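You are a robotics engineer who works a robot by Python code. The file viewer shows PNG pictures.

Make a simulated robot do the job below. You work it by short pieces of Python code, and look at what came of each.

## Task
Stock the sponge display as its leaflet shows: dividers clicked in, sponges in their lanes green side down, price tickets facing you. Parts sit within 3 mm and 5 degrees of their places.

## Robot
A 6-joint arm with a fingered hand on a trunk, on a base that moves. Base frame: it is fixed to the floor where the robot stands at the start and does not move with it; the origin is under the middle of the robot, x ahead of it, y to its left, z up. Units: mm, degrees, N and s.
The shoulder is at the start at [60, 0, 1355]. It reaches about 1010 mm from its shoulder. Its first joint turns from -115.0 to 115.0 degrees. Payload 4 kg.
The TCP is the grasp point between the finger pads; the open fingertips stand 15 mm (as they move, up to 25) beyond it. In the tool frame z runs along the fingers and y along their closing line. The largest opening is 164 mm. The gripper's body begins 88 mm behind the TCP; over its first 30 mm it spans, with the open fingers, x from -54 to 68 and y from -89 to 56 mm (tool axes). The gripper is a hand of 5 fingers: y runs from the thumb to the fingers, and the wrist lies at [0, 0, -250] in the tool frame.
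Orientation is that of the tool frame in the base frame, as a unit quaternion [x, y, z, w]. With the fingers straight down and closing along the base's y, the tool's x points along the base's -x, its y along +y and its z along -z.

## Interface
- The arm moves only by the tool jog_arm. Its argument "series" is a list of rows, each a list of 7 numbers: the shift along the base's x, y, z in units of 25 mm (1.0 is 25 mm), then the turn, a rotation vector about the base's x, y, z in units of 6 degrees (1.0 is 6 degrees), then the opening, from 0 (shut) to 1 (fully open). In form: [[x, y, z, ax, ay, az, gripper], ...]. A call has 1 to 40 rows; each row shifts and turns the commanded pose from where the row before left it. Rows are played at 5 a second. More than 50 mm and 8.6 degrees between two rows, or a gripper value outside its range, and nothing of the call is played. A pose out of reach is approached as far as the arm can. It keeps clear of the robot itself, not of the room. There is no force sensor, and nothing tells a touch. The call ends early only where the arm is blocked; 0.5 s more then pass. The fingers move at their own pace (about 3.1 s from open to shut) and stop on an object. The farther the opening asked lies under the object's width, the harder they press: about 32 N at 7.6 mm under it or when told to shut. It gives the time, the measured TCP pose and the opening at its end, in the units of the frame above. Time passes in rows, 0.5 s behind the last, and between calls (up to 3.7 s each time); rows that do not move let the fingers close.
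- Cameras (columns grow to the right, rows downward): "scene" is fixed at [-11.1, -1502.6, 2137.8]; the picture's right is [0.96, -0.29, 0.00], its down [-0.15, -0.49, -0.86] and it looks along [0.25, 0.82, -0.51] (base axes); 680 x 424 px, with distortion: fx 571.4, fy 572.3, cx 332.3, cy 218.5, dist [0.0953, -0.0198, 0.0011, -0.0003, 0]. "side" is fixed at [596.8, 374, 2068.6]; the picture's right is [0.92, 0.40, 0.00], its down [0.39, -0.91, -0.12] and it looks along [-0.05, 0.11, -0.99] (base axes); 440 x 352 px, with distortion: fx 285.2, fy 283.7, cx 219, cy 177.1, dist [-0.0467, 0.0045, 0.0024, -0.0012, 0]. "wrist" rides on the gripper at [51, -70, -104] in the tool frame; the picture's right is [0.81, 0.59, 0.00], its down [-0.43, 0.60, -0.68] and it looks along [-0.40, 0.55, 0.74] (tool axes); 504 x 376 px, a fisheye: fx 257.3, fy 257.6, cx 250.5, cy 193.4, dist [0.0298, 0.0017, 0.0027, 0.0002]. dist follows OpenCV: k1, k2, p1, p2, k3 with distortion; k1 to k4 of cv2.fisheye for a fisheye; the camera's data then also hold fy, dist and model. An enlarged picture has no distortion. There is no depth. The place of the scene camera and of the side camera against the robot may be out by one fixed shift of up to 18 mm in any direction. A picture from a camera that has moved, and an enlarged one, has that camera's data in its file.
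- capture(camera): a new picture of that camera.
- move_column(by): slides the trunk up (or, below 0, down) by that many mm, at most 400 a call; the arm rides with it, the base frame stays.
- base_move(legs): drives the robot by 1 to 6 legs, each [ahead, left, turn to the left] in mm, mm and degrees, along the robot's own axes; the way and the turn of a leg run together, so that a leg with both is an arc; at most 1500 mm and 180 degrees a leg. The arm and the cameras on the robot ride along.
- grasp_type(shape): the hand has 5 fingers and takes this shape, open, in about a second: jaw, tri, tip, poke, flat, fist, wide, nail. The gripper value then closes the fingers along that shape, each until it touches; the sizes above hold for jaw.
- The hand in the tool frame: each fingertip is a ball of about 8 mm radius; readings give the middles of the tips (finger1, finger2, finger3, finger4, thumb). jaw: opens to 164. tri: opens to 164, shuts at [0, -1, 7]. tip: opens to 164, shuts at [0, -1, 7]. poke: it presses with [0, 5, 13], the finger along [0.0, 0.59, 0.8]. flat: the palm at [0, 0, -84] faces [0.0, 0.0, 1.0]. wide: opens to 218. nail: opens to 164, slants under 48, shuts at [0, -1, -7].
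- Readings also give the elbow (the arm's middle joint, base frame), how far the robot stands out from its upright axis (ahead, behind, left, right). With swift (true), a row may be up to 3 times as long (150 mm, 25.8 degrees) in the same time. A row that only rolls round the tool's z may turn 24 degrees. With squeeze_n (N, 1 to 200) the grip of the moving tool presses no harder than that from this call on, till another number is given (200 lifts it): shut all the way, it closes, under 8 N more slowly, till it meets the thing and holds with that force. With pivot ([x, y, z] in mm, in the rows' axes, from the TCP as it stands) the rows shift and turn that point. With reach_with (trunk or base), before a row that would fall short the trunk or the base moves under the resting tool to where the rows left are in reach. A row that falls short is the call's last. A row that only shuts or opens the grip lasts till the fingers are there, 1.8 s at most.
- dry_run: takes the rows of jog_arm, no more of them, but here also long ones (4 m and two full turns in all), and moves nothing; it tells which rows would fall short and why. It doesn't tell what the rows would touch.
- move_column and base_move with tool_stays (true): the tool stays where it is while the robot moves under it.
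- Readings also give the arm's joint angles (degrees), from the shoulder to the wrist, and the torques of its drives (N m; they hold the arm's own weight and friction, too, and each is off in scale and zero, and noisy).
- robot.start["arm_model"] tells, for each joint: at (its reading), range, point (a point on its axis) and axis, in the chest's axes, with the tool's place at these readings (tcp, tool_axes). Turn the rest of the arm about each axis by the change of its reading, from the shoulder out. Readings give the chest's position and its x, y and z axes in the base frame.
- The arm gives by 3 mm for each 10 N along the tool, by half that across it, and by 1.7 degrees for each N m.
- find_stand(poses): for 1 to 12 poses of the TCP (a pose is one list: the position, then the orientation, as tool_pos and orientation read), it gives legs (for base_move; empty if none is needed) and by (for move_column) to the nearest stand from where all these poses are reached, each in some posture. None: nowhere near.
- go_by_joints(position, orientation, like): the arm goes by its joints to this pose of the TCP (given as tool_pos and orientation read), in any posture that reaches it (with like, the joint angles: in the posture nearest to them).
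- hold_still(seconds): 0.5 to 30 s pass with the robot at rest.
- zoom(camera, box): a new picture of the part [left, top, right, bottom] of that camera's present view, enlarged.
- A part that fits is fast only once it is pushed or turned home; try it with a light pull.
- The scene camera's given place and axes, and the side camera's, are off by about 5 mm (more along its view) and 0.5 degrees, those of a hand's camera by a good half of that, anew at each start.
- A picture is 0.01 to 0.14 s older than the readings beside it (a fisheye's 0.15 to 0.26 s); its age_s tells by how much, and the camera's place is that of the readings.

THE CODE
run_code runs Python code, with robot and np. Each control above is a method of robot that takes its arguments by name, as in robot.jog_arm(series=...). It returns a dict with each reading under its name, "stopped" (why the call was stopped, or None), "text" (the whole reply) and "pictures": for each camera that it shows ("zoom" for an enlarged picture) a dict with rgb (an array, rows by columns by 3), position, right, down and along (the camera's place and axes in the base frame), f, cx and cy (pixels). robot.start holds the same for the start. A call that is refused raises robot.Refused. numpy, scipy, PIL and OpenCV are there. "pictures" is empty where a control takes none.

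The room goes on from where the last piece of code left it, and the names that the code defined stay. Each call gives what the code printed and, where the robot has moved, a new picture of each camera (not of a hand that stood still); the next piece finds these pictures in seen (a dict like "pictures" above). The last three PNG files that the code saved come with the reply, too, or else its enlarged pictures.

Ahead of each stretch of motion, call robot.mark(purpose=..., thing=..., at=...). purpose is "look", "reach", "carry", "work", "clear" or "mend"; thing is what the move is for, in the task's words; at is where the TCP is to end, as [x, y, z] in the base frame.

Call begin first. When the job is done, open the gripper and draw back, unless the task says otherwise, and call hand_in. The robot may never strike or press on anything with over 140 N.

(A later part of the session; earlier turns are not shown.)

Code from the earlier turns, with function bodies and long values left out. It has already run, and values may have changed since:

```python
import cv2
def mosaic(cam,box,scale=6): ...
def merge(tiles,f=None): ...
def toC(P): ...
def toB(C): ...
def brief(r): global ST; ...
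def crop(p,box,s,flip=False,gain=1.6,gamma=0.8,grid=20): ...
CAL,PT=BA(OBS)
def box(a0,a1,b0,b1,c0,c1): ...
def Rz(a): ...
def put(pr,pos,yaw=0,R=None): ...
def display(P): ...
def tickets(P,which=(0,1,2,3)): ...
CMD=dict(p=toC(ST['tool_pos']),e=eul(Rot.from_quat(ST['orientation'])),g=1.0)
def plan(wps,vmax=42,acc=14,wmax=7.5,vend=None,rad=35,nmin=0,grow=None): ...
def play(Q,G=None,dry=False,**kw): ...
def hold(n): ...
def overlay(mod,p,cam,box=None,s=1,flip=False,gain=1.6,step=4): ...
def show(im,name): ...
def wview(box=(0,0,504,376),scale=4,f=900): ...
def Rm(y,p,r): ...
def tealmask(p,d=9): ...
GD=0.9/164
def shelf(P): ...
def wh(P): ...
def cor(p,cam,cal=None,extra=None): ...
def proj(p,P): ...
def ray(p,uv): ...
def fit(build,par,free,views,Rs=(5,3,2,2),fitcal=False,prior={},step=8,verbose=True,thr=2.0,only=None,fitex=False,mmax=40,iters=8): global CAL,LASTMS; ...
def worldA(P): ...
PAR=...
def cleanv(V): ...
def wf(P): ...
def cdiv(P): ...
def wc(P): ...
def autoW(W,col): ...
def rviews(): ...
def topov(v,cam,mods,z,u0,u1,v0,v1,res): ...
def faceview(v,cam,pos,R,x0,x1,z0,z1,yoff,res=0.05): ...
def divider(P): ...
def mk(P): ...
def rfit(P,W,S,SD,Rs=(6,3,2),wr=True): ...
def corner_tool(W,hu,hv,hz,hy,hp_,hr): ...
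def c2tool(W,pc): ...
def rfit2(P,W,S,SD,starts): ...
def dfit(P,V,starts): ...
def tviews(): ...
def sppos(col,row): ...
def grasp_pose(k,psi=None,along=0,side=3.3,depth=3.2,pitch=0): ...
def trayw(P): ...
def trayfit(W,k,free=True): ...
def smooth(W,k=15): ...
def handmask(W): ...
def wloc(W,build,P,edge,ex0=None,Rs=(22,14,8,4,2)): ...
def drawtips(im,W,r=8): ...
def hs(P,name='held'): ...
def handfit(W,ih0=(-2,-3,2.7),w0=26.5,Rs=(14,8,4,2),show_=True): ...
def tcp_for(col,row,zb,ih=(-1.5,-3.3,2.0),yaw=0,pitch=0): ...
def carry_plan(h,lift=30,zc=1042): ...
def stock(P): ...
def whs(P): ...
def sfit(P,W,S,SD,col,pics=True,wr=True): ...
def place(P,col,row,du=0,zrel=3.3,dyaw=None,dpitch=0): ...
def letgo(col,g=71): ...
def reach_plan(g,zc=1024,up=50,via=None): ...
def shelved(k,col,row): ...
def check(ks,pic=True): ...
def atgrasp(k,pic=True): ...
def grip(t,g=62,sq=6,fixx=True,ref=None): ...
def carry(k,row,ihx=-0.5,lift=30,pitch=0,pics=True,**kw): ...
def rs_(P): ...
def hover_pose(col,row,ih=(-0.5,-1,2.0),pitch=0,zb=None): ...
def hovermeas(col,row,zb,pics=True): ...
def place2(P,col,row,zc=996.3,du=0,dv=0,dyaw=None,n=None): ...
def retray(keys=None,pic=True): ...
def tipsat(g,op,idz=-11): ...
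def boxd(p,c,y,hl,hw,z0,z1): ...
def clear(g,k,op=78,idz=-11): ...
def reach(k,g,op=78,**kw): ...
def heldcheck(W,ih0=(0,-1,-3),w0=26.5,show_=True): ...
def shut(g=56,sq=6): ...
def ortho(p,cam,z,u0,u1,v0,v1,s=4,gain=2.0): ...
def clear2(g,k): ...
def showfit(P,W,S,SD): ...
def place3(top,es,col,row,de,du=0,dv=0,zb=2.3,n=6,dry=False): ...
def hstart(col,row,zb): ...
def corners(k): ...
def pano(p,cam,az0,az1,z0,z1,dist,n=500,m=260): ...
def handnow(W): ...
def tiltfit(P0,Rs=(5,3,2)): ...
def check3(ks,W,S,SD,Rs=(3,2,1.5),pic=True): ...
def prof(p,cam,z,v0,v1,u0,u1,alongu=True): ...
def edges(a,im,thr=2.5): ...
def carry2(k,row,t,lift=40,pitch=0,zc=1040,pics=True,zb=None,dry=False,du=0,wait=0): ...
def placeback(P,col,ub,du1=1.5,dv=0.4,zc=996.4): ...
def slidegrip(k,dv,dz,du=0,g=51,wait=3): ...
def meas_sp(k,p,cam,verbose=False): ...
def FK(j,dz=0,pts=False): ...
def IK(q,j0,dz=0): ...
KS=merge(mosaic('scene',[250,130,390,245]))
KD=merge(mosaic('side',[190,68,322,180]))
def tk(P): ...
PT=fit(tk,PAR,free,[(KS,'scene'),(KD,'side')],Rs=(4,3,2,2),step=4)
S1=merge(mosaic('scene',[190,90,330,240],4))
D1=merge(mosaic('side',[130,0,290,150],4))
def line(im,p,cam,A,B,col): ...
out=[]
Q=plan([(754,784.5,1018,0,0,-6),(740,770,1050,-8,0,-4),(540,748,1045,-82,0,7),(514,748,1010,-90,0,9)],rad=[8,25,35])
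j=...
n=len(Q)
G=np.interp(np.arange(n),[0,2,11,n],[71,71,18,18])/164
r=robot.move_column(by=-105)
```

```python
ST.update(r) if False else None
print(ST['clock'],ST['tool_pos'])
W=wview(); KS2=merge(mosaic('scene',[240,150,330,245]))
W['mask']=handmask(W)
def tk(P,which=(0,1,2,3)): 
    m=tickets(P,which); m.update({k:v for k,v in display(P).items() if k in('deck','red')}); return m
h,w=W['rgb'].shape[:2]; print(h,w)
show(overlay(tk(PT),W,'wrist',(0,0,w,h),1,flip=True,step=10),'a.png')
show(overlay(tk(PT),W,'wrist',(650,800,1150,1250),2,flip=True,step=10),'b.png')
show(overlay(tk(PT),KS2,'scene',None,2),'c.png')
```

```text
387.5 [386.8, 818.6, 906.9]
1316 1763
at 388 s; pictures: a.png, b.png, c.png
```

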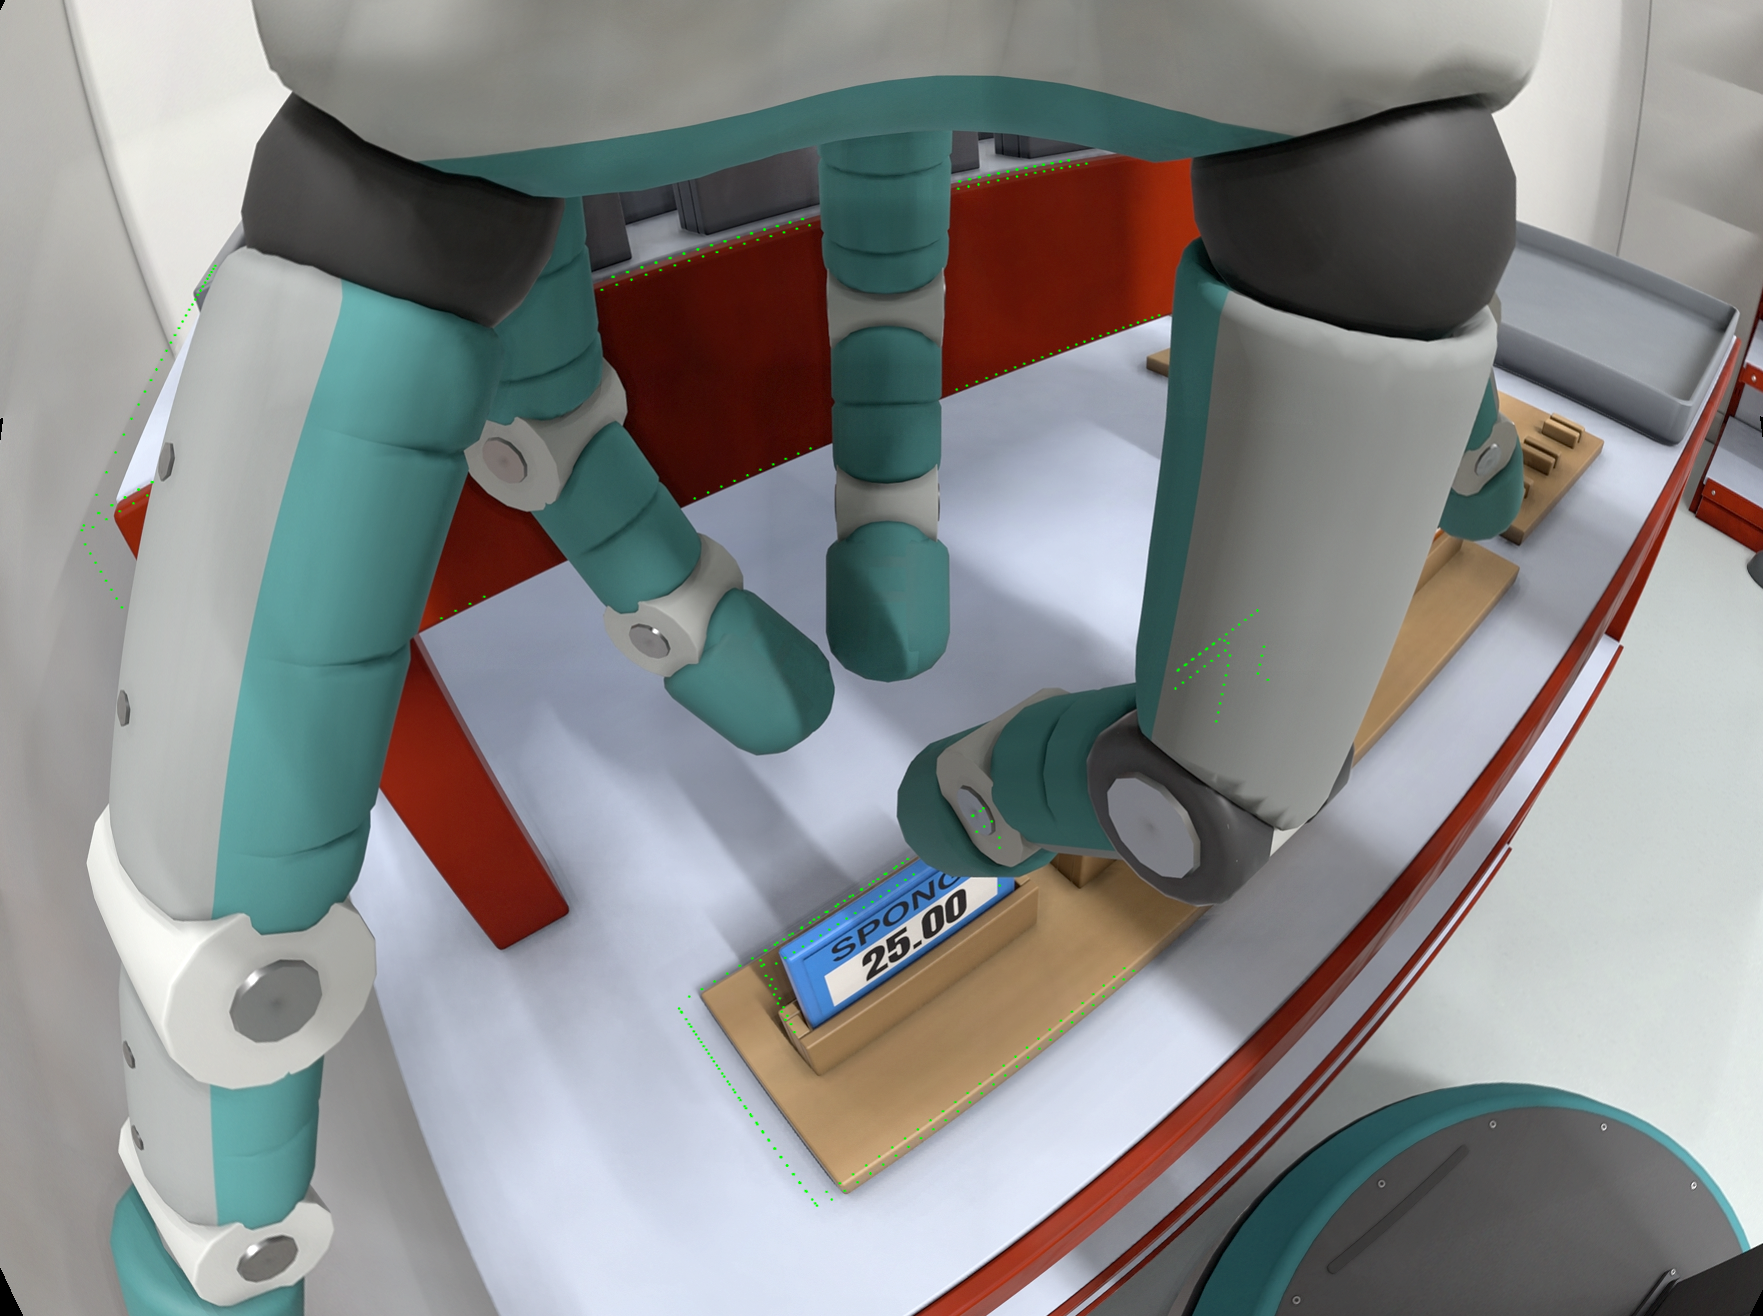

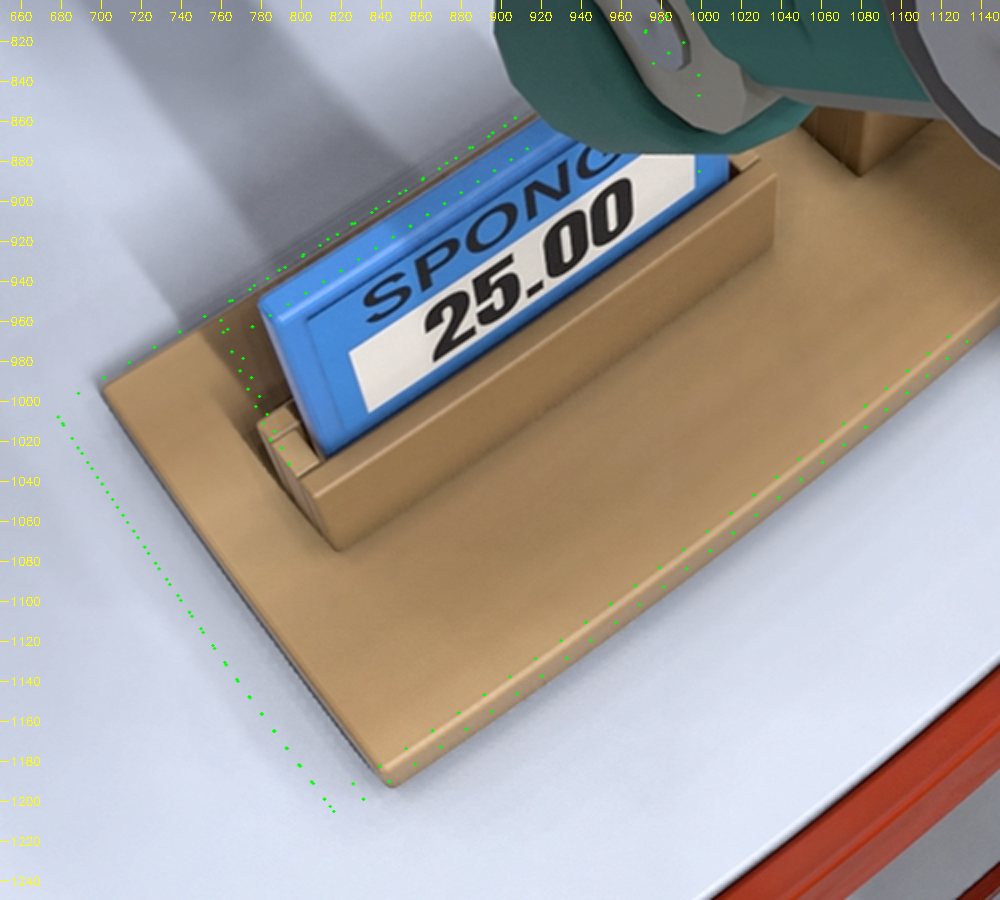

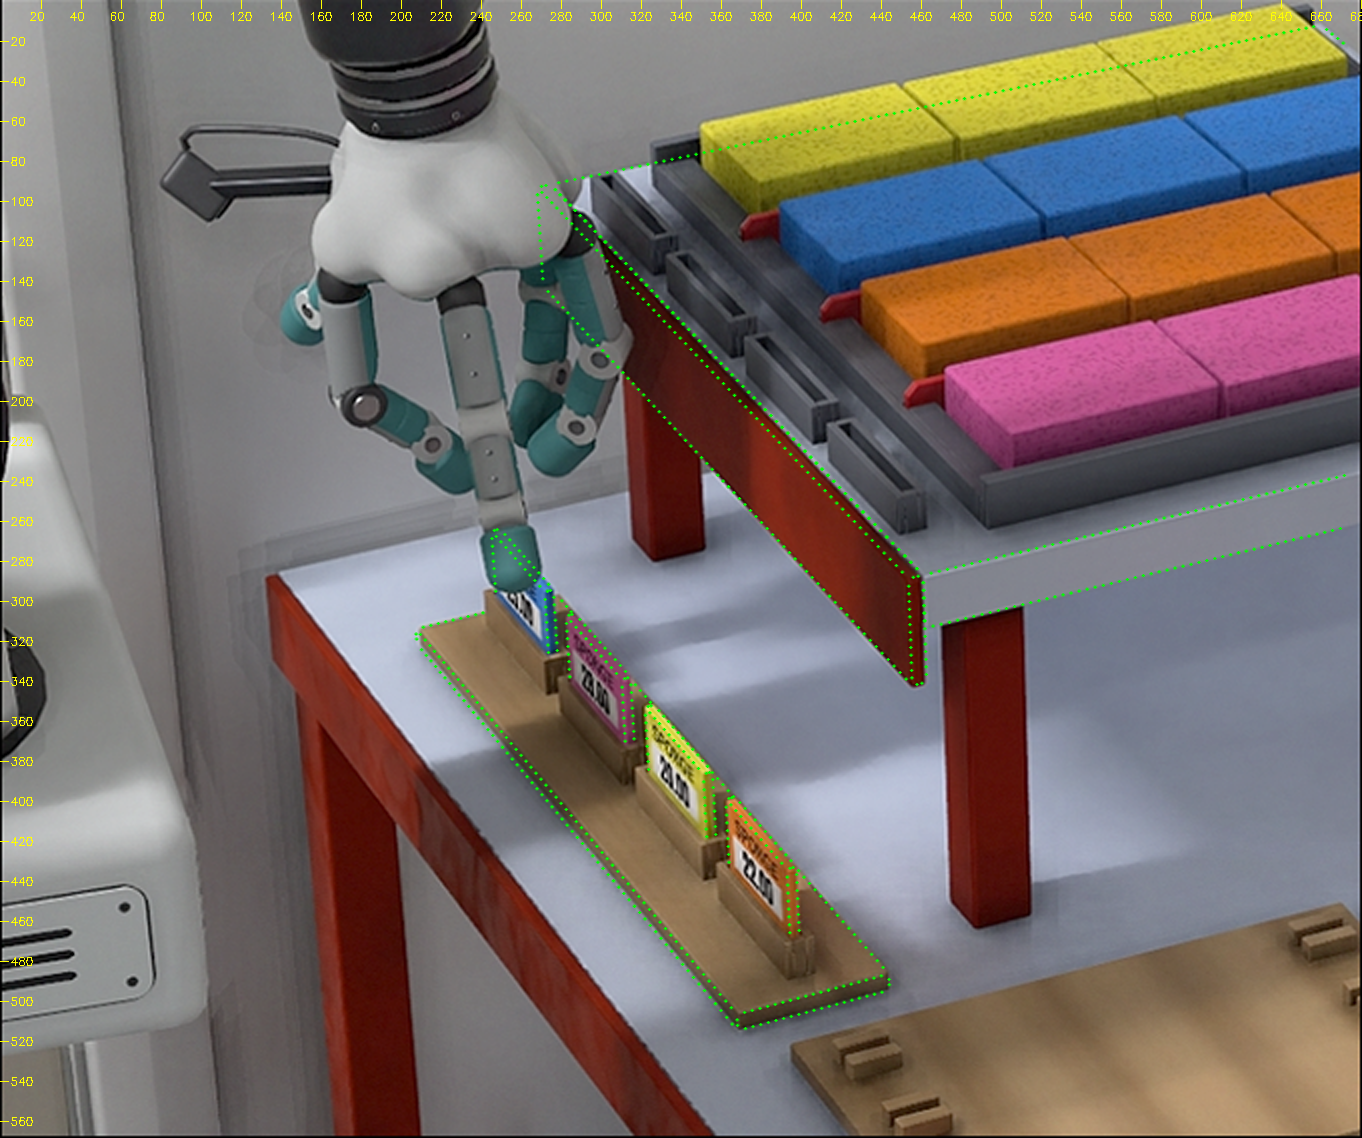

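```python
def handmask2(W):
    m=handmask(W)[::-1,::-1].copy()
    for q in ([(1130,240),(1520,240),(1520,540),(1360,780),(1280,910),(1150,910),(1050,860),(960,880),(890,820),(910,740),(1130,680)],[(450,400),(640,380),(760,560),(850,690),(780,770),(590,660)],[(815,130),(960,130),(960,690),(815,690)]): cv2.fillPoly(m,[np.array(q,np.int32)],1)
    return m[::-1,::-1].copy()
def rack(P,which=(0,1,2,3)):
    m={'tboard':put(box(-P['ba'],P['ba'],-P['bb'],P['bb'],P['cz'],P['bz']),(P['bu'],P['bv'],0),P['byaw'])}
    R=Rz(P['byaw'])
    for i in range(4):
        c=np.array([P['bu'],P['bv'],0])+R@np.array([0,(1.5-i)*P['kp'],0])
        if i in which: m['tick%d'%i]=put(box(-P['kt']/2,P['kt']/2,-P['kw'],P['kw'],P['bz'],P['kz']),c+[P['kdu%d'%i],P['kdv%d'%i],0],P['byaw'])
        for s in(-1,1):
            m['pk%d%d'%(i,s)]=put(box(s*P['kix'],s*P['krx'],-P['kry'],P['kry'],P['bz'],P['krz']),c,P['byaw'])
            m['pe%d%d'%(i,s)]=put(box(-P['kix'],P['kix'],s*P['kiy'],s*P['kry'],P['bz'],P['krz']),c,P['byaw'])
    m.update({k:v for k,v in display(P).items() if k in('deck','red')}); return m
PT.update(kp=78.47,kix=2.78,kiy=28.96,krx=5.54,kry=32.05,krz=825.2,kt=4.8,kz=853.3,kw=28.2,**{'kd%s%d'%(a,i):0. for a in 'uv' for i in range(4)})
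W['mask']=handmask2(W); W['exs']=[3,3,3,.25,.25,.25]; W['ex']=np.zeros(6); W['edge']=lambda n:not n.startswith('pe')
fit(lambda P:rack(PT),PT,[],[(W,'wrist')],Rs=(22,14,8,4),fitex=True,step=10)
for p in (KS,KD): p['edge']=lambda n:not n.startswith('pe') and n not in('deck','red')
PT2=fit(rack,PT,['bu','bv','byaw','ba','bb','bz','kz','kw','kt','krz','kry','krx'],[(W,'wrist'),(KS,'scene'),(KD,'side')],Rs=(4,3,2,2),fitex=True,step=6,prior=dict(kry=1,krx=.5,kw=1,kt=1))
show(overlay(rack(PT2),W,'wrist',(650,800,1150,1250),2,flip=True,step=10),'a.png')
show(overlay(rack(PT2),KS,'scene',(60,360,340,650),4),'b.png')
show(overlay(rack(PT2),KD,'side',(30,140,240,580),3),'c.png')
print(handnow(W),CMD)
```

```text
cost 38.6 n [304] med px [0.68]

ex [array([ 4.98, -1.83, -1.44,  0.07,  0.11, -0.07])]
cost 137.2 n [407, 411, 547] med px [0.46, 0.43, 0.49]
bu=520.93(0.06), bv=631.44(0.14), byaw=0.34(0.03), ba=29.69(0.07), bb=160.75(0.13), bz=809.78(0.18), kz=853.00(0.18), kw=27.73(0.15), kt=4.42(0.12), krz=825.73(0.19), kry=31.96(0.13), krx=5.49(0.07)
ex [array([ 4.61, -1.95, -1.01, -0.05,  0.21,  0.06])]
(array([512.9, 749.5, 906.6]), array([[475. , 862.7, 912.6],
       [526.9, 760.2, 902.3],
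       [527.5, 739.8, 902.3],
       [475.2, 637.5, 910.6],
       [496.9, 749.4, 897.9]])) {'p': array([514., 748., 905.]), 'e': array([-90.,   0.,   9.]), 'g': 0.10975609756097561}
at 388 s; pictures: a.png, b.png, c.png
```

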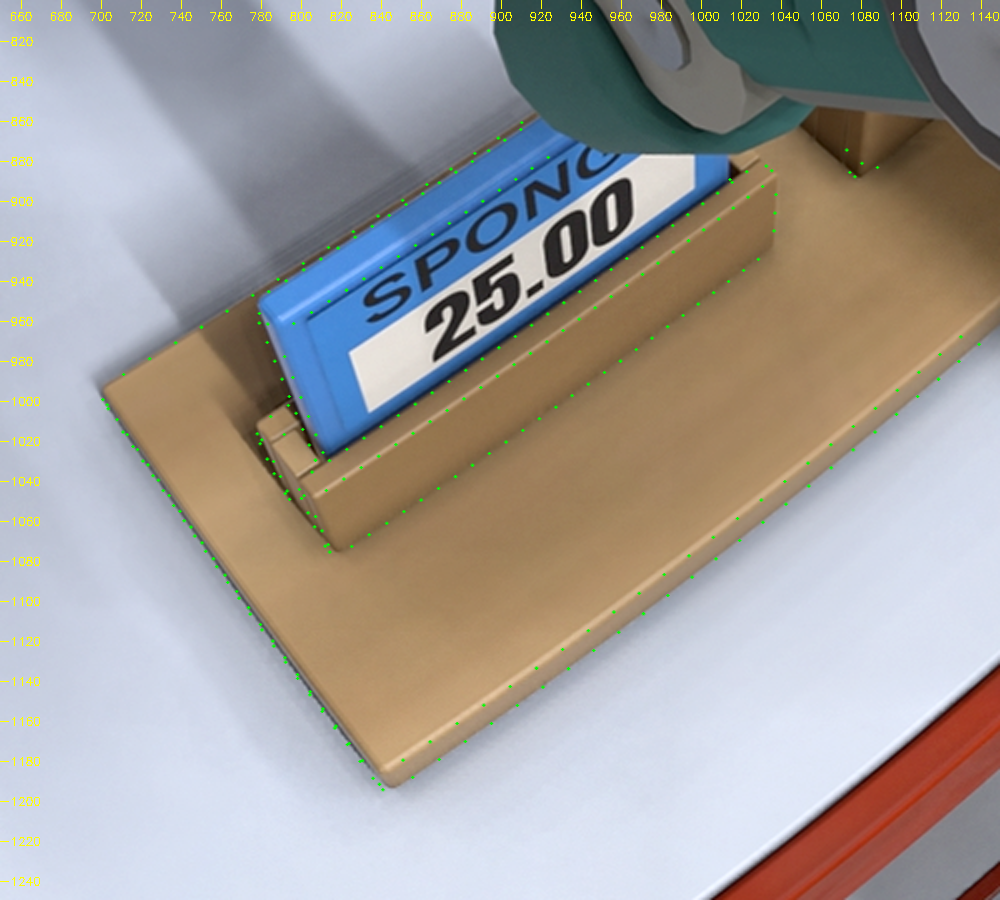

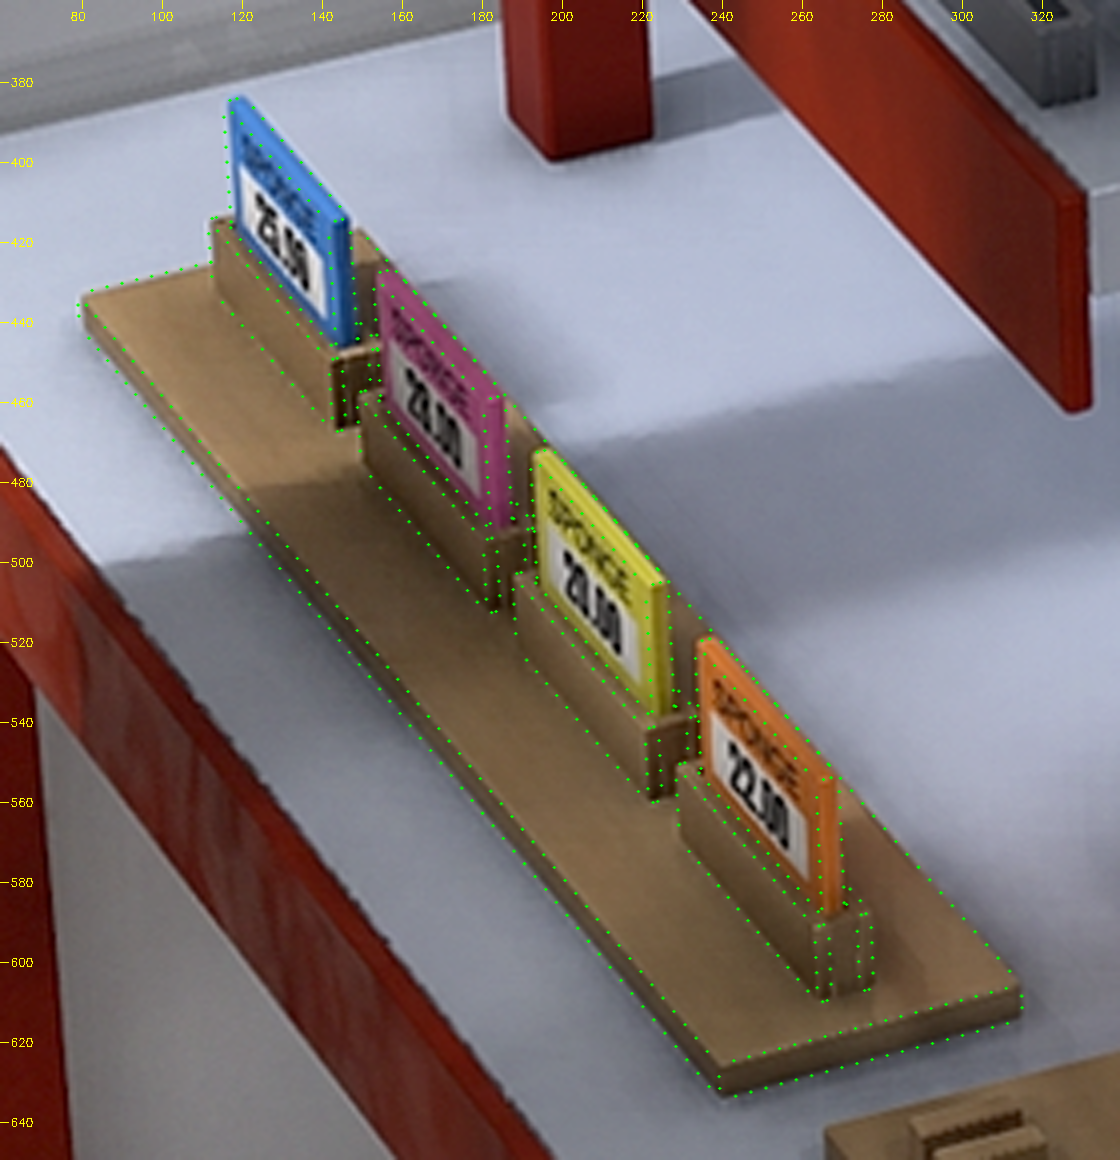

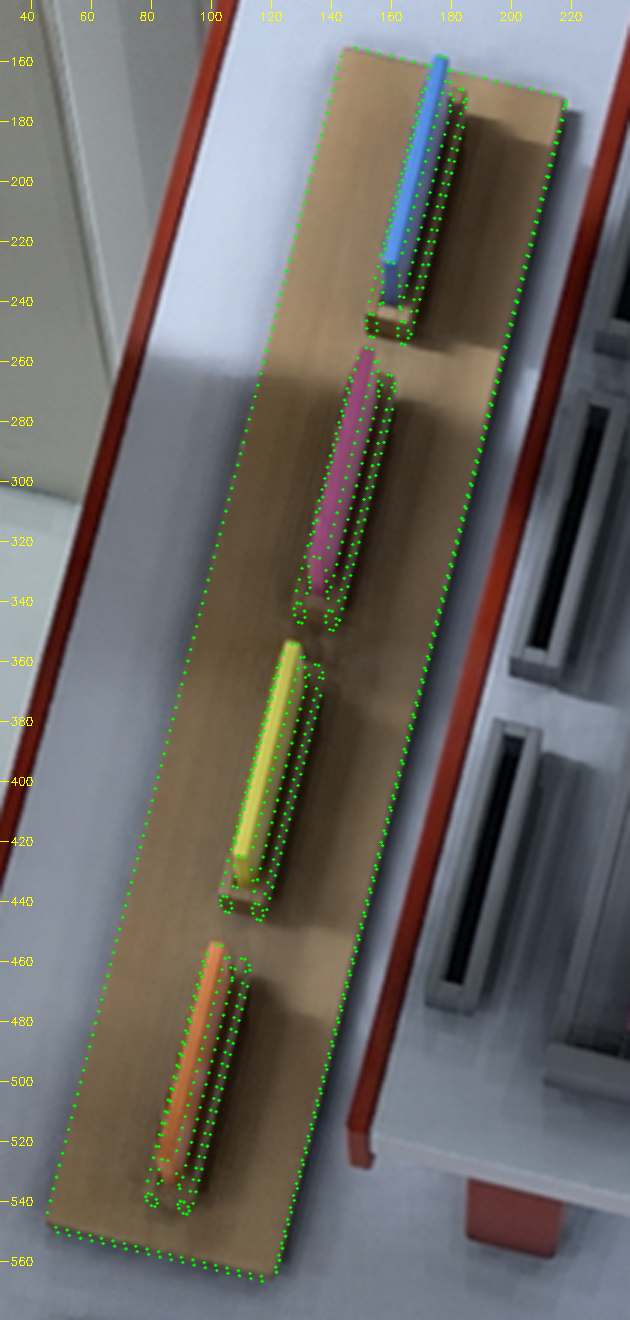

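```python
PT=PT2
def balls(im,p,cam,C,box,s,col,flip=False,r=8):
    q=cor(p,cam,CAL,p.get('ex')); h,w=p['rgb'].shape[:2]
    for c in toB(np.array(C)):
        d=c-q['position']; d/=np.linalg.norm(d); a=np.cross(d,[0,0,1.]); a/=np.linalg.norm(a); b=np.cross(d,a); t=np.linspace(0,2*np.pi,40)[:,None]
        uv=proj(q,c+r*(np.cos(t)*a+np.sin(t)*b))[0]
        if flip: uv=np.array([w-1,h-1])-uv
        for x,y in (uv-box[:2]+.5)*s-.5: cv2.circle(im,(int(round(x*8)),int(round(y*8))),9,col,-1,cv2.LINE_AA,3)
    return im
pt,T=handnow(W); Rt=Rm(*CMD['e']); yh=Rt@[0,1,0]
bx=(640,500,1100,920); im=crop(W,bx,2,True); balls(im,W,'wrist',T,bx,2,(255,0,0),True); balls(im,W,'wrist',T+3*yh,bx,2,(255,255,0),True); show(im,'a.png')
bx=(130,130,330,320); im=crop(KS2,bx,5); balls(im,KS2,'scene',T,bx,5,(255,0,0)); balls(im,KS2,'scene',T+3*yh,bx,5,(255,255,0)); show(im,'b.png')
print(yh)
```

```text
[1.  0.  0.2]
at 388 s; pictures: a.png, b.png
```

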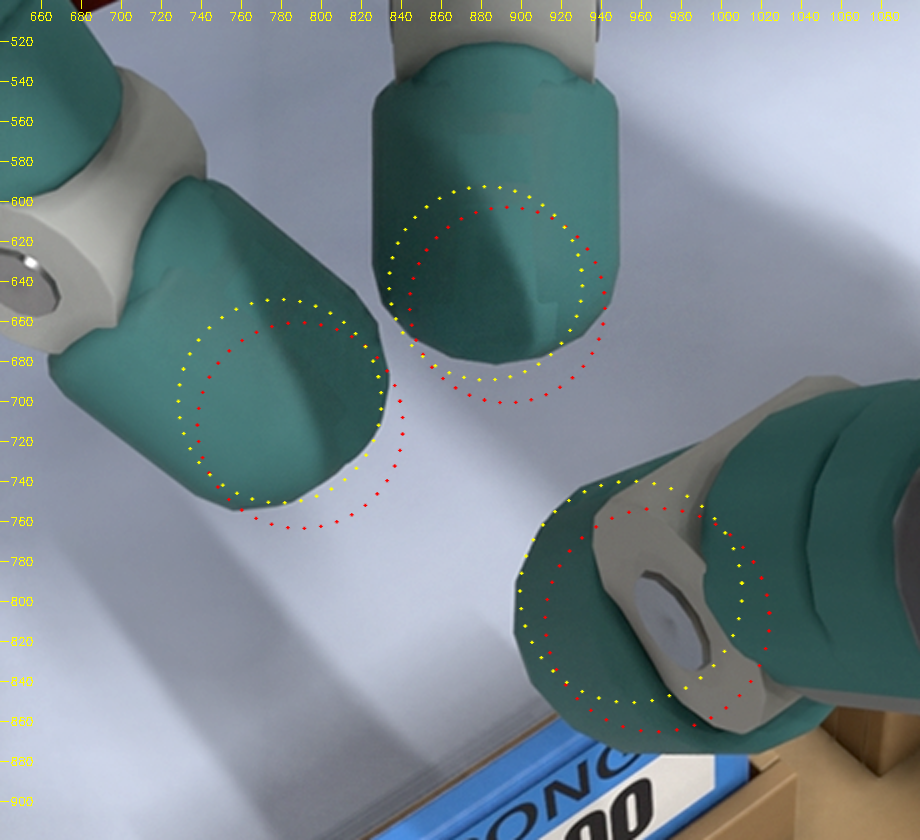

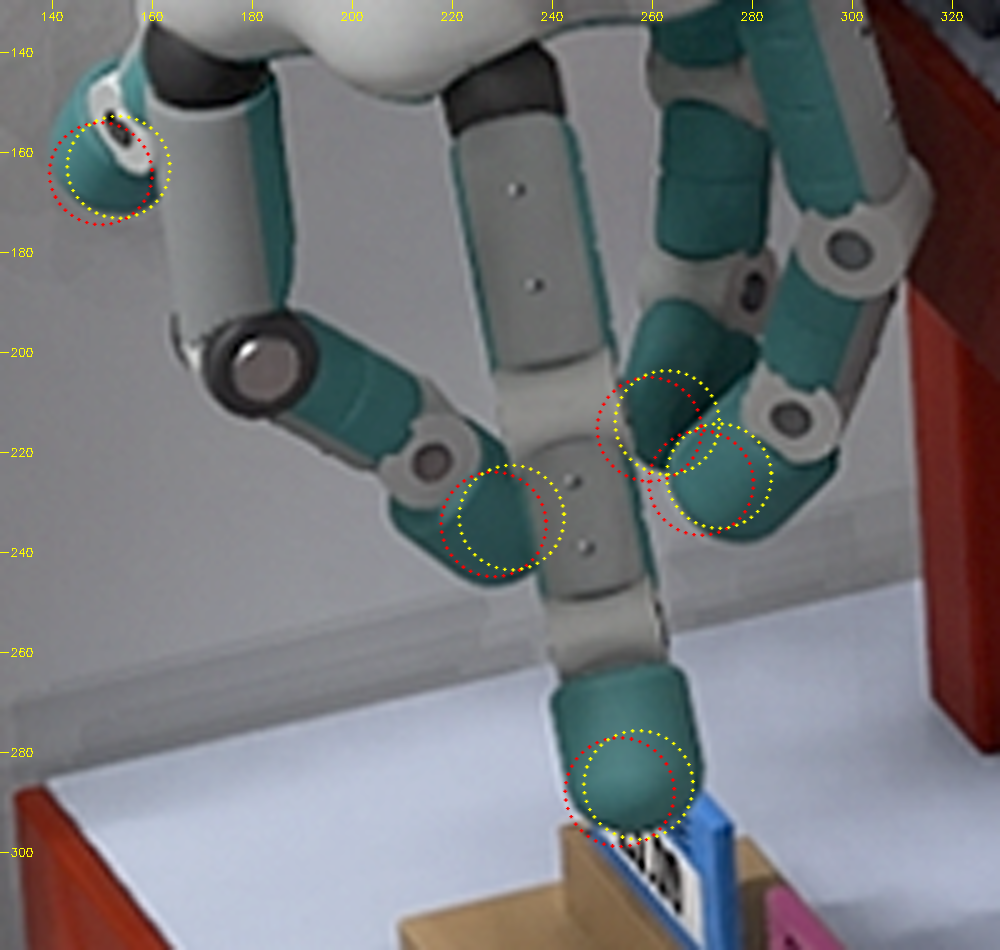

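```python
OFF=np.array([1.5,1.5,2.0])
def tpos(i): return np.array([PT['bu'],PT['bv'],0])+Rz(PT['byaw'])@np.array([0,(1.5-i)*PT['kp'],0])
g=tpos(0)+[0,0,848.6]-OFF; print(g)
Q=plan([(g[0],g[1],880,-89.6,0,9),(g[0],g[1],g[2],-89.6,0,9)],vmax=22,acc=9,vend=5,rad=10)
play(Q)
r=play(hold(4),GD,squeeze_n=14)
W=wview(); KS2=merge(mosaic('scene',[240,160,310,230]))
show(crop(W,(600,450,1250,1100),1.5 if False else 2,True,grid=0),'a.png'); show(crop(KS2,(0,0,KS2['rgb'].shape[1],KS2['rgb'].shape[0]),2,grid=0),'b.png')
```

```text
[518.7 747.6 846.6]
t 389.1 stop None C [518.2 744.6 847.4] rot(cart zyx) [-89.63, -0.12, 9.11] open 19.2
 tips [[113.2, -36.7, -11.3], [10.7, 13.2, 6.5], [-9.7, 13.8, 6.5], [-112.0, -36.4, -10.3], [-0.2, -17.1, 6.1]]
 j [-51.4, 23.4, 0.0, 127.3, -15.6, 23.3, 56.2] tq [0.17, -18.08, 0.07, -7.23, 0.0, -0.24, -0.29] chest [39.4, 492.9, 1119.7]
 rows 6 cmd [518.7 747.6 846.6] [-89.6, 0.0, 9.0] meas-cmd [-0.5 -3.   0.8]
t 391.0 stop None C [518.1 744.7 847.5] rot(cart zyx) [-89.63, -0.12, 9.11] open 1.5
 tips [[98.9, -31.4, 0.1], [6.5, 6.9, 6.7], [-5.6, 6.5, 6.9], [-99.0, -32.0, -0.3], [-0.1, -8.1, 5.6]]
 j [-51.4, 23.4, 0.0, 127.3, -15.6, 23.3, 56.1] tq [0.26, -18.24, 0.09, -7.8, 0.01, -0.17, -0.33] chest [39.4, 492.8, 1119.7]
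 rows 4 cmd [518.7 747.6 846.6] [-89.6, 0.0, 9.0] meas-cmd [-0.7 -3.   0.9]
at 391 s; pictures: scene, wrist, side, a.png, b.png
```

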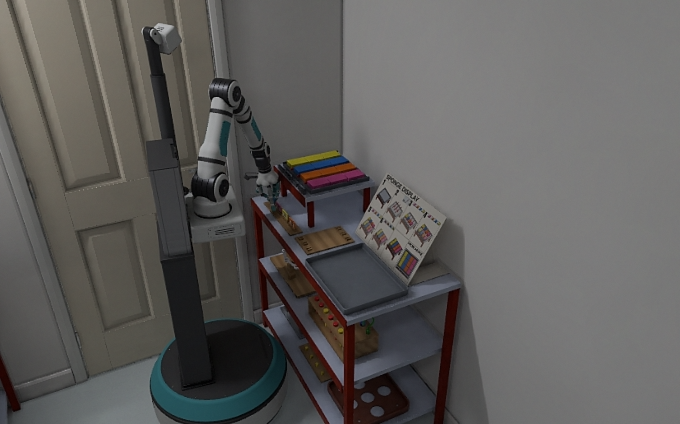

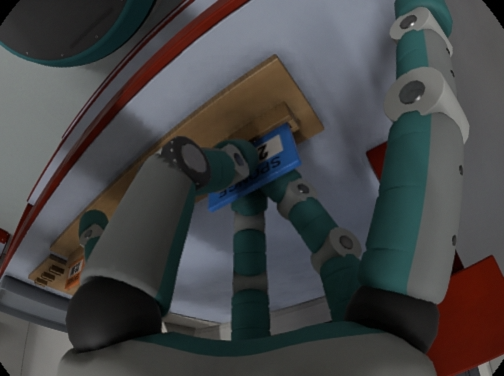

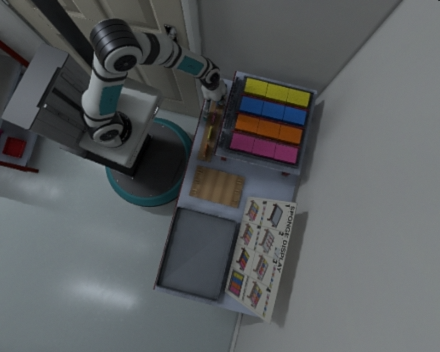

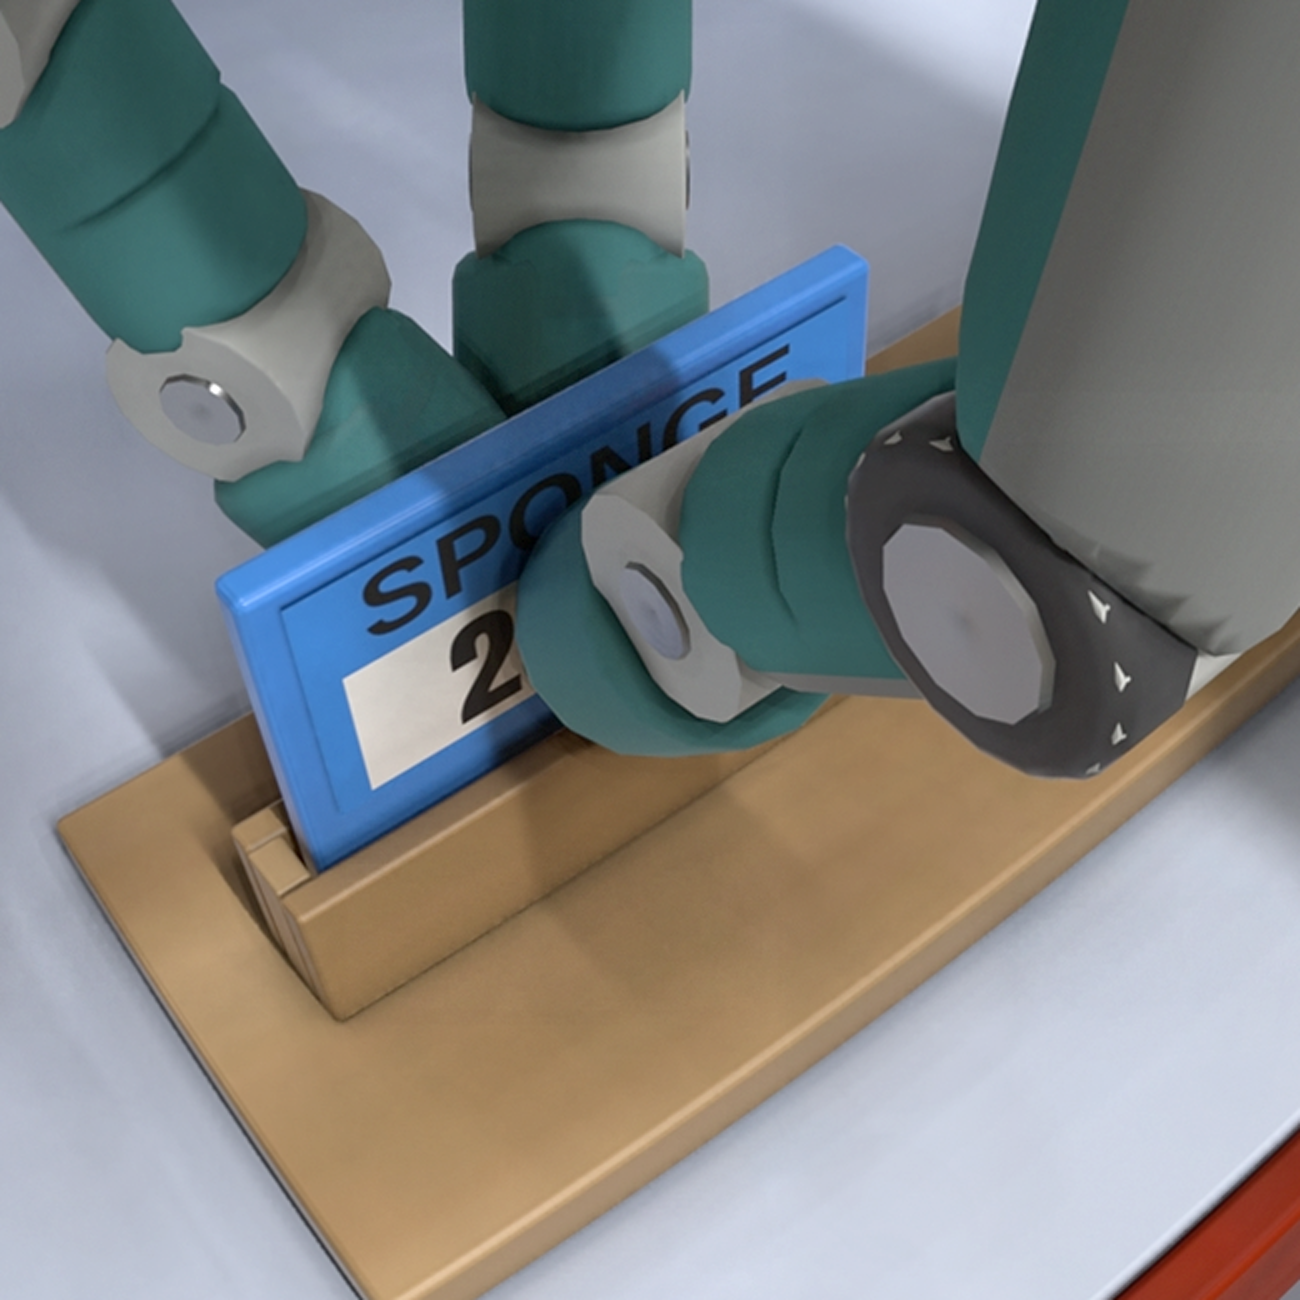

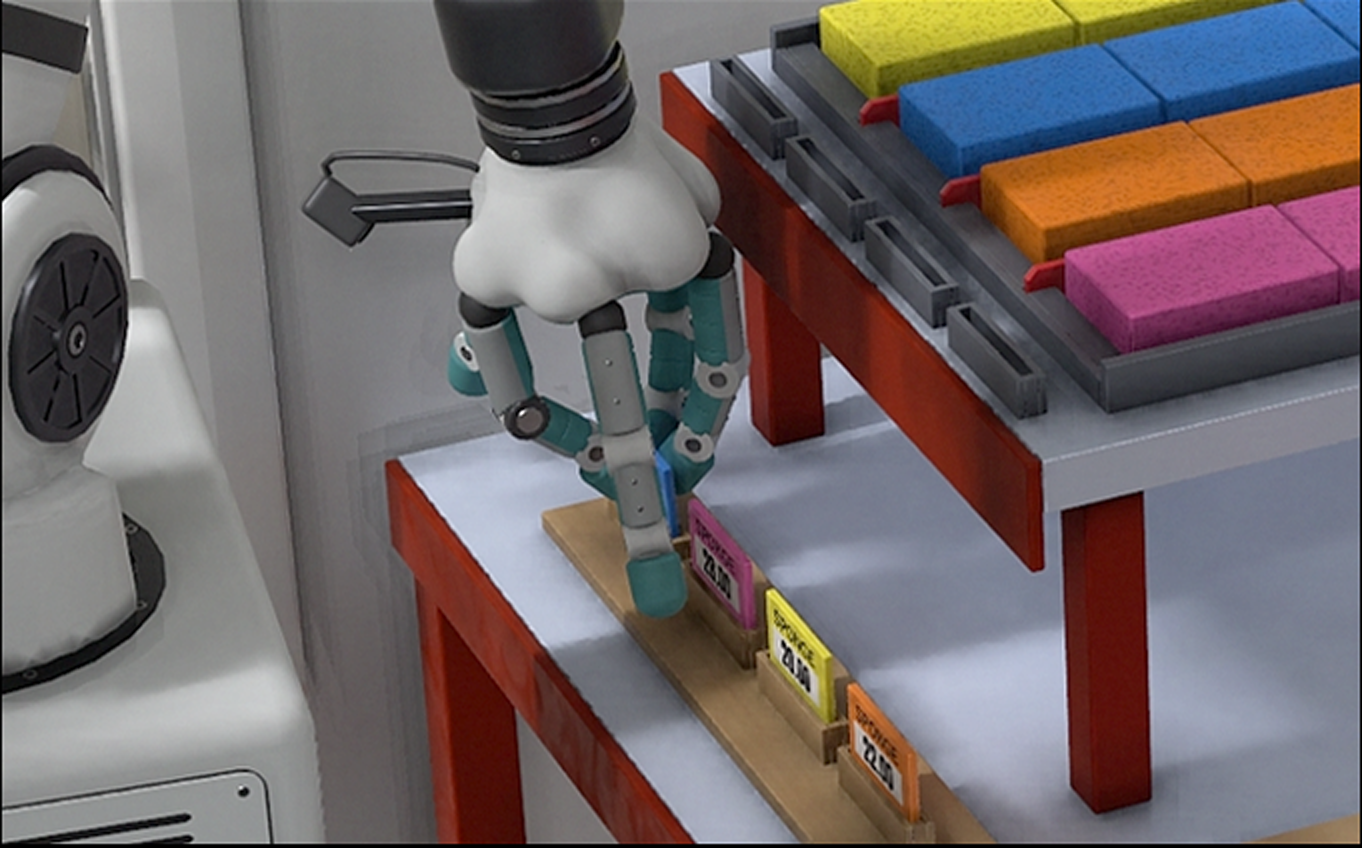

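```python
def handmask3(W,d=13):
    m=np.zeros(W['rgb'].shape[:2],np.uint8)
    for q in ([(245,0),(1560,0),(1530,110),(1520,300),(1520,560),(1260,790),(1160,850),(1050,810),(950,835),(870,810),(850,740),(900,680),(990,632),(1075,620),(1080,400),(1185,175),(960,145),(570,210),(560,340),(480,900),(480,1316),(90,1316),(60,860),(220,250)],
              [(815,130),(965,130),(965,590),(815,660)],[(440,450),(560,300),(700,430),(800,590),(850,660),(735,722),(640,660)]): cv2.fillPoly(m,[np.array(q,np.int32)],1)
    return m[::-1,::-1]|tealmask(W,d)
def tkbox(P): return box(-P['kt']/2,P['kt']/2,-P['kw'],P['kw'],0,P['kH'])
def heldT(P): return put(tkbox(P),(P['Tu'],P['Tv'],P['Tz']),R=Rm(P['Ty'],P['Tl'],P['Tr']))   # Tl: top leans to +u ; Tr: left end up
PT['kH']=PT['kz']-PT['bz']
def rackH(P,which=(1,2,3)):
    m=rack(P,which); m['heldT']=heldT(P); return m
W['mask']=handmask3(W); W['exs']=[3,3,3,.25,.25,.25]; W['ex']=np.array([4.6,-2,-1,0,0,0.]); W['edge']=lambda n:not n.startswith('pe') and not n.startswith('held')
t=tpos(0); PT.update(Tu=t[0],Tv=t[1],Tz=PT['bz'],Ty=PT['byaw'],Tl=0,Tr=0)
fit(lambda P:rackH(PT),PT,[],[(W,'wrist')],Rs=(14,8,4,2),fitex=True,step=8)
print(handnow(W)[0]+3*yh, CMD['p'])
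W['edge']=lambda n:n.startswith('held')
P1=fit(rackH,PT,['Tu','Tv','Tz','Ty','Tl','Tr'],[(W,'wrist')],Rs=(12,6,3,2),prior=dict(Tz=.5,Tu=1,Tv=1,Ty=1,Tl=3,Tr=1))
W['edge']=lambda n:True
show(overlay(rackH(P1),W,'wrist',(600,450,1250,1200),2,flip=True,step=10),'a.png'); WG0=W
```

```text
cost 39.9 n [253] med px [0.8]

ex [array([ 4.47, -4.17, -2.25, -0.43,  0.09, -0.28])]
[519.4 749.4 847.8] [518.7 747.6 846.6]
cost 7.2 n [135] med px [0.18]
Tu=520.50(0.84), Tv=749.01(0.27), Tz=810.06(0.28), Ty=0.67(0.36), Tl=-0.92(1.03), Tr=0.26(0.35)
at 391 s; pictures: a.png
```

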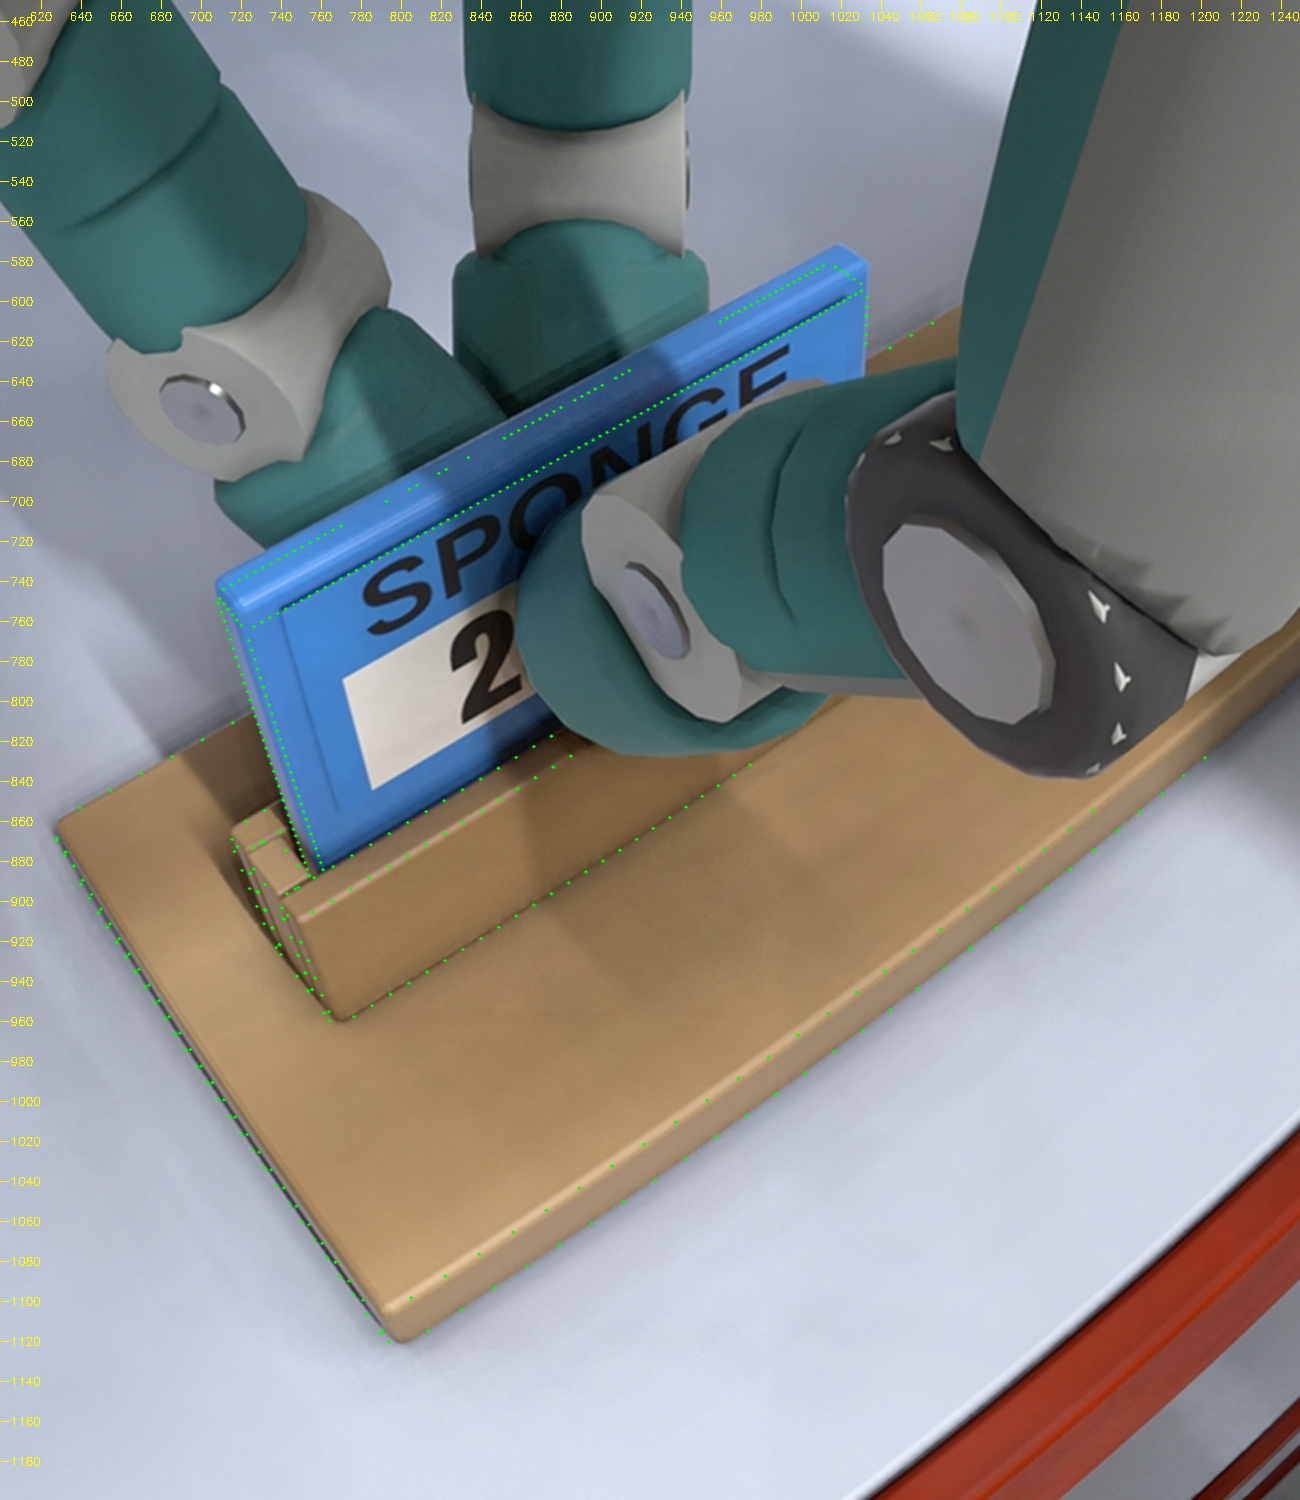

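```python
def hpos(i):
    return np.array([PAR['du'],PAR['dv'],PAR['dz']])+Rz(PAR['dyaw'])@np.array([PAR['hu'],(1.5-i)*PAR['pitch'],0])
print([hpos(i) for i in range(4)])
robot.mark(purpose='carry',thing='blue price ticket',at=toB(hpos(1)+[0,0,38]).tolist())
p=CMD['p'].copy()
play(plan([(p[0],p[1],p[2]+26,*CMD['e'])],vmax=9,acc=4))
W=wview(); show(crop(W,(500,450,1250,1250),1,True,grid=0),'a.png')
```

```text
[array([586.1, 781.3, 961.3]), array([585.9, 702.9, 961.3]), array([585.6, 624.4, 961.3]), array([585.4, 545.9, 961.3])]
t 392.3 stop None C [519.2 744.7 874.2] rot(cart zyx) [-89.63, -0.12, 9.11] open 1.4
 tips [[95.4, -30.3, 3.1], [6.5, 6.9, 6.7], [-5.6, 6.5, 6.9], [-89.1, -29.0, 5.2], [-0.1, -8.1, 5.6]]
 j [-51.4, 19.6, 0.0, 127.4, -13.6, 26.8, 53.9] tq [0.46, -17.06, 0.34, -7.91, 0.07, -0.11, -0.38] chest [39.4, 492.7, 1119.7]
 rows 5 cmd [518.7 747.6 872.6] [-89.6, 0.0, 9.0] meas-cmd [ 0.4 -3.   1.6]
at 392 s; pictures: scene, wrist, side, a.png
```

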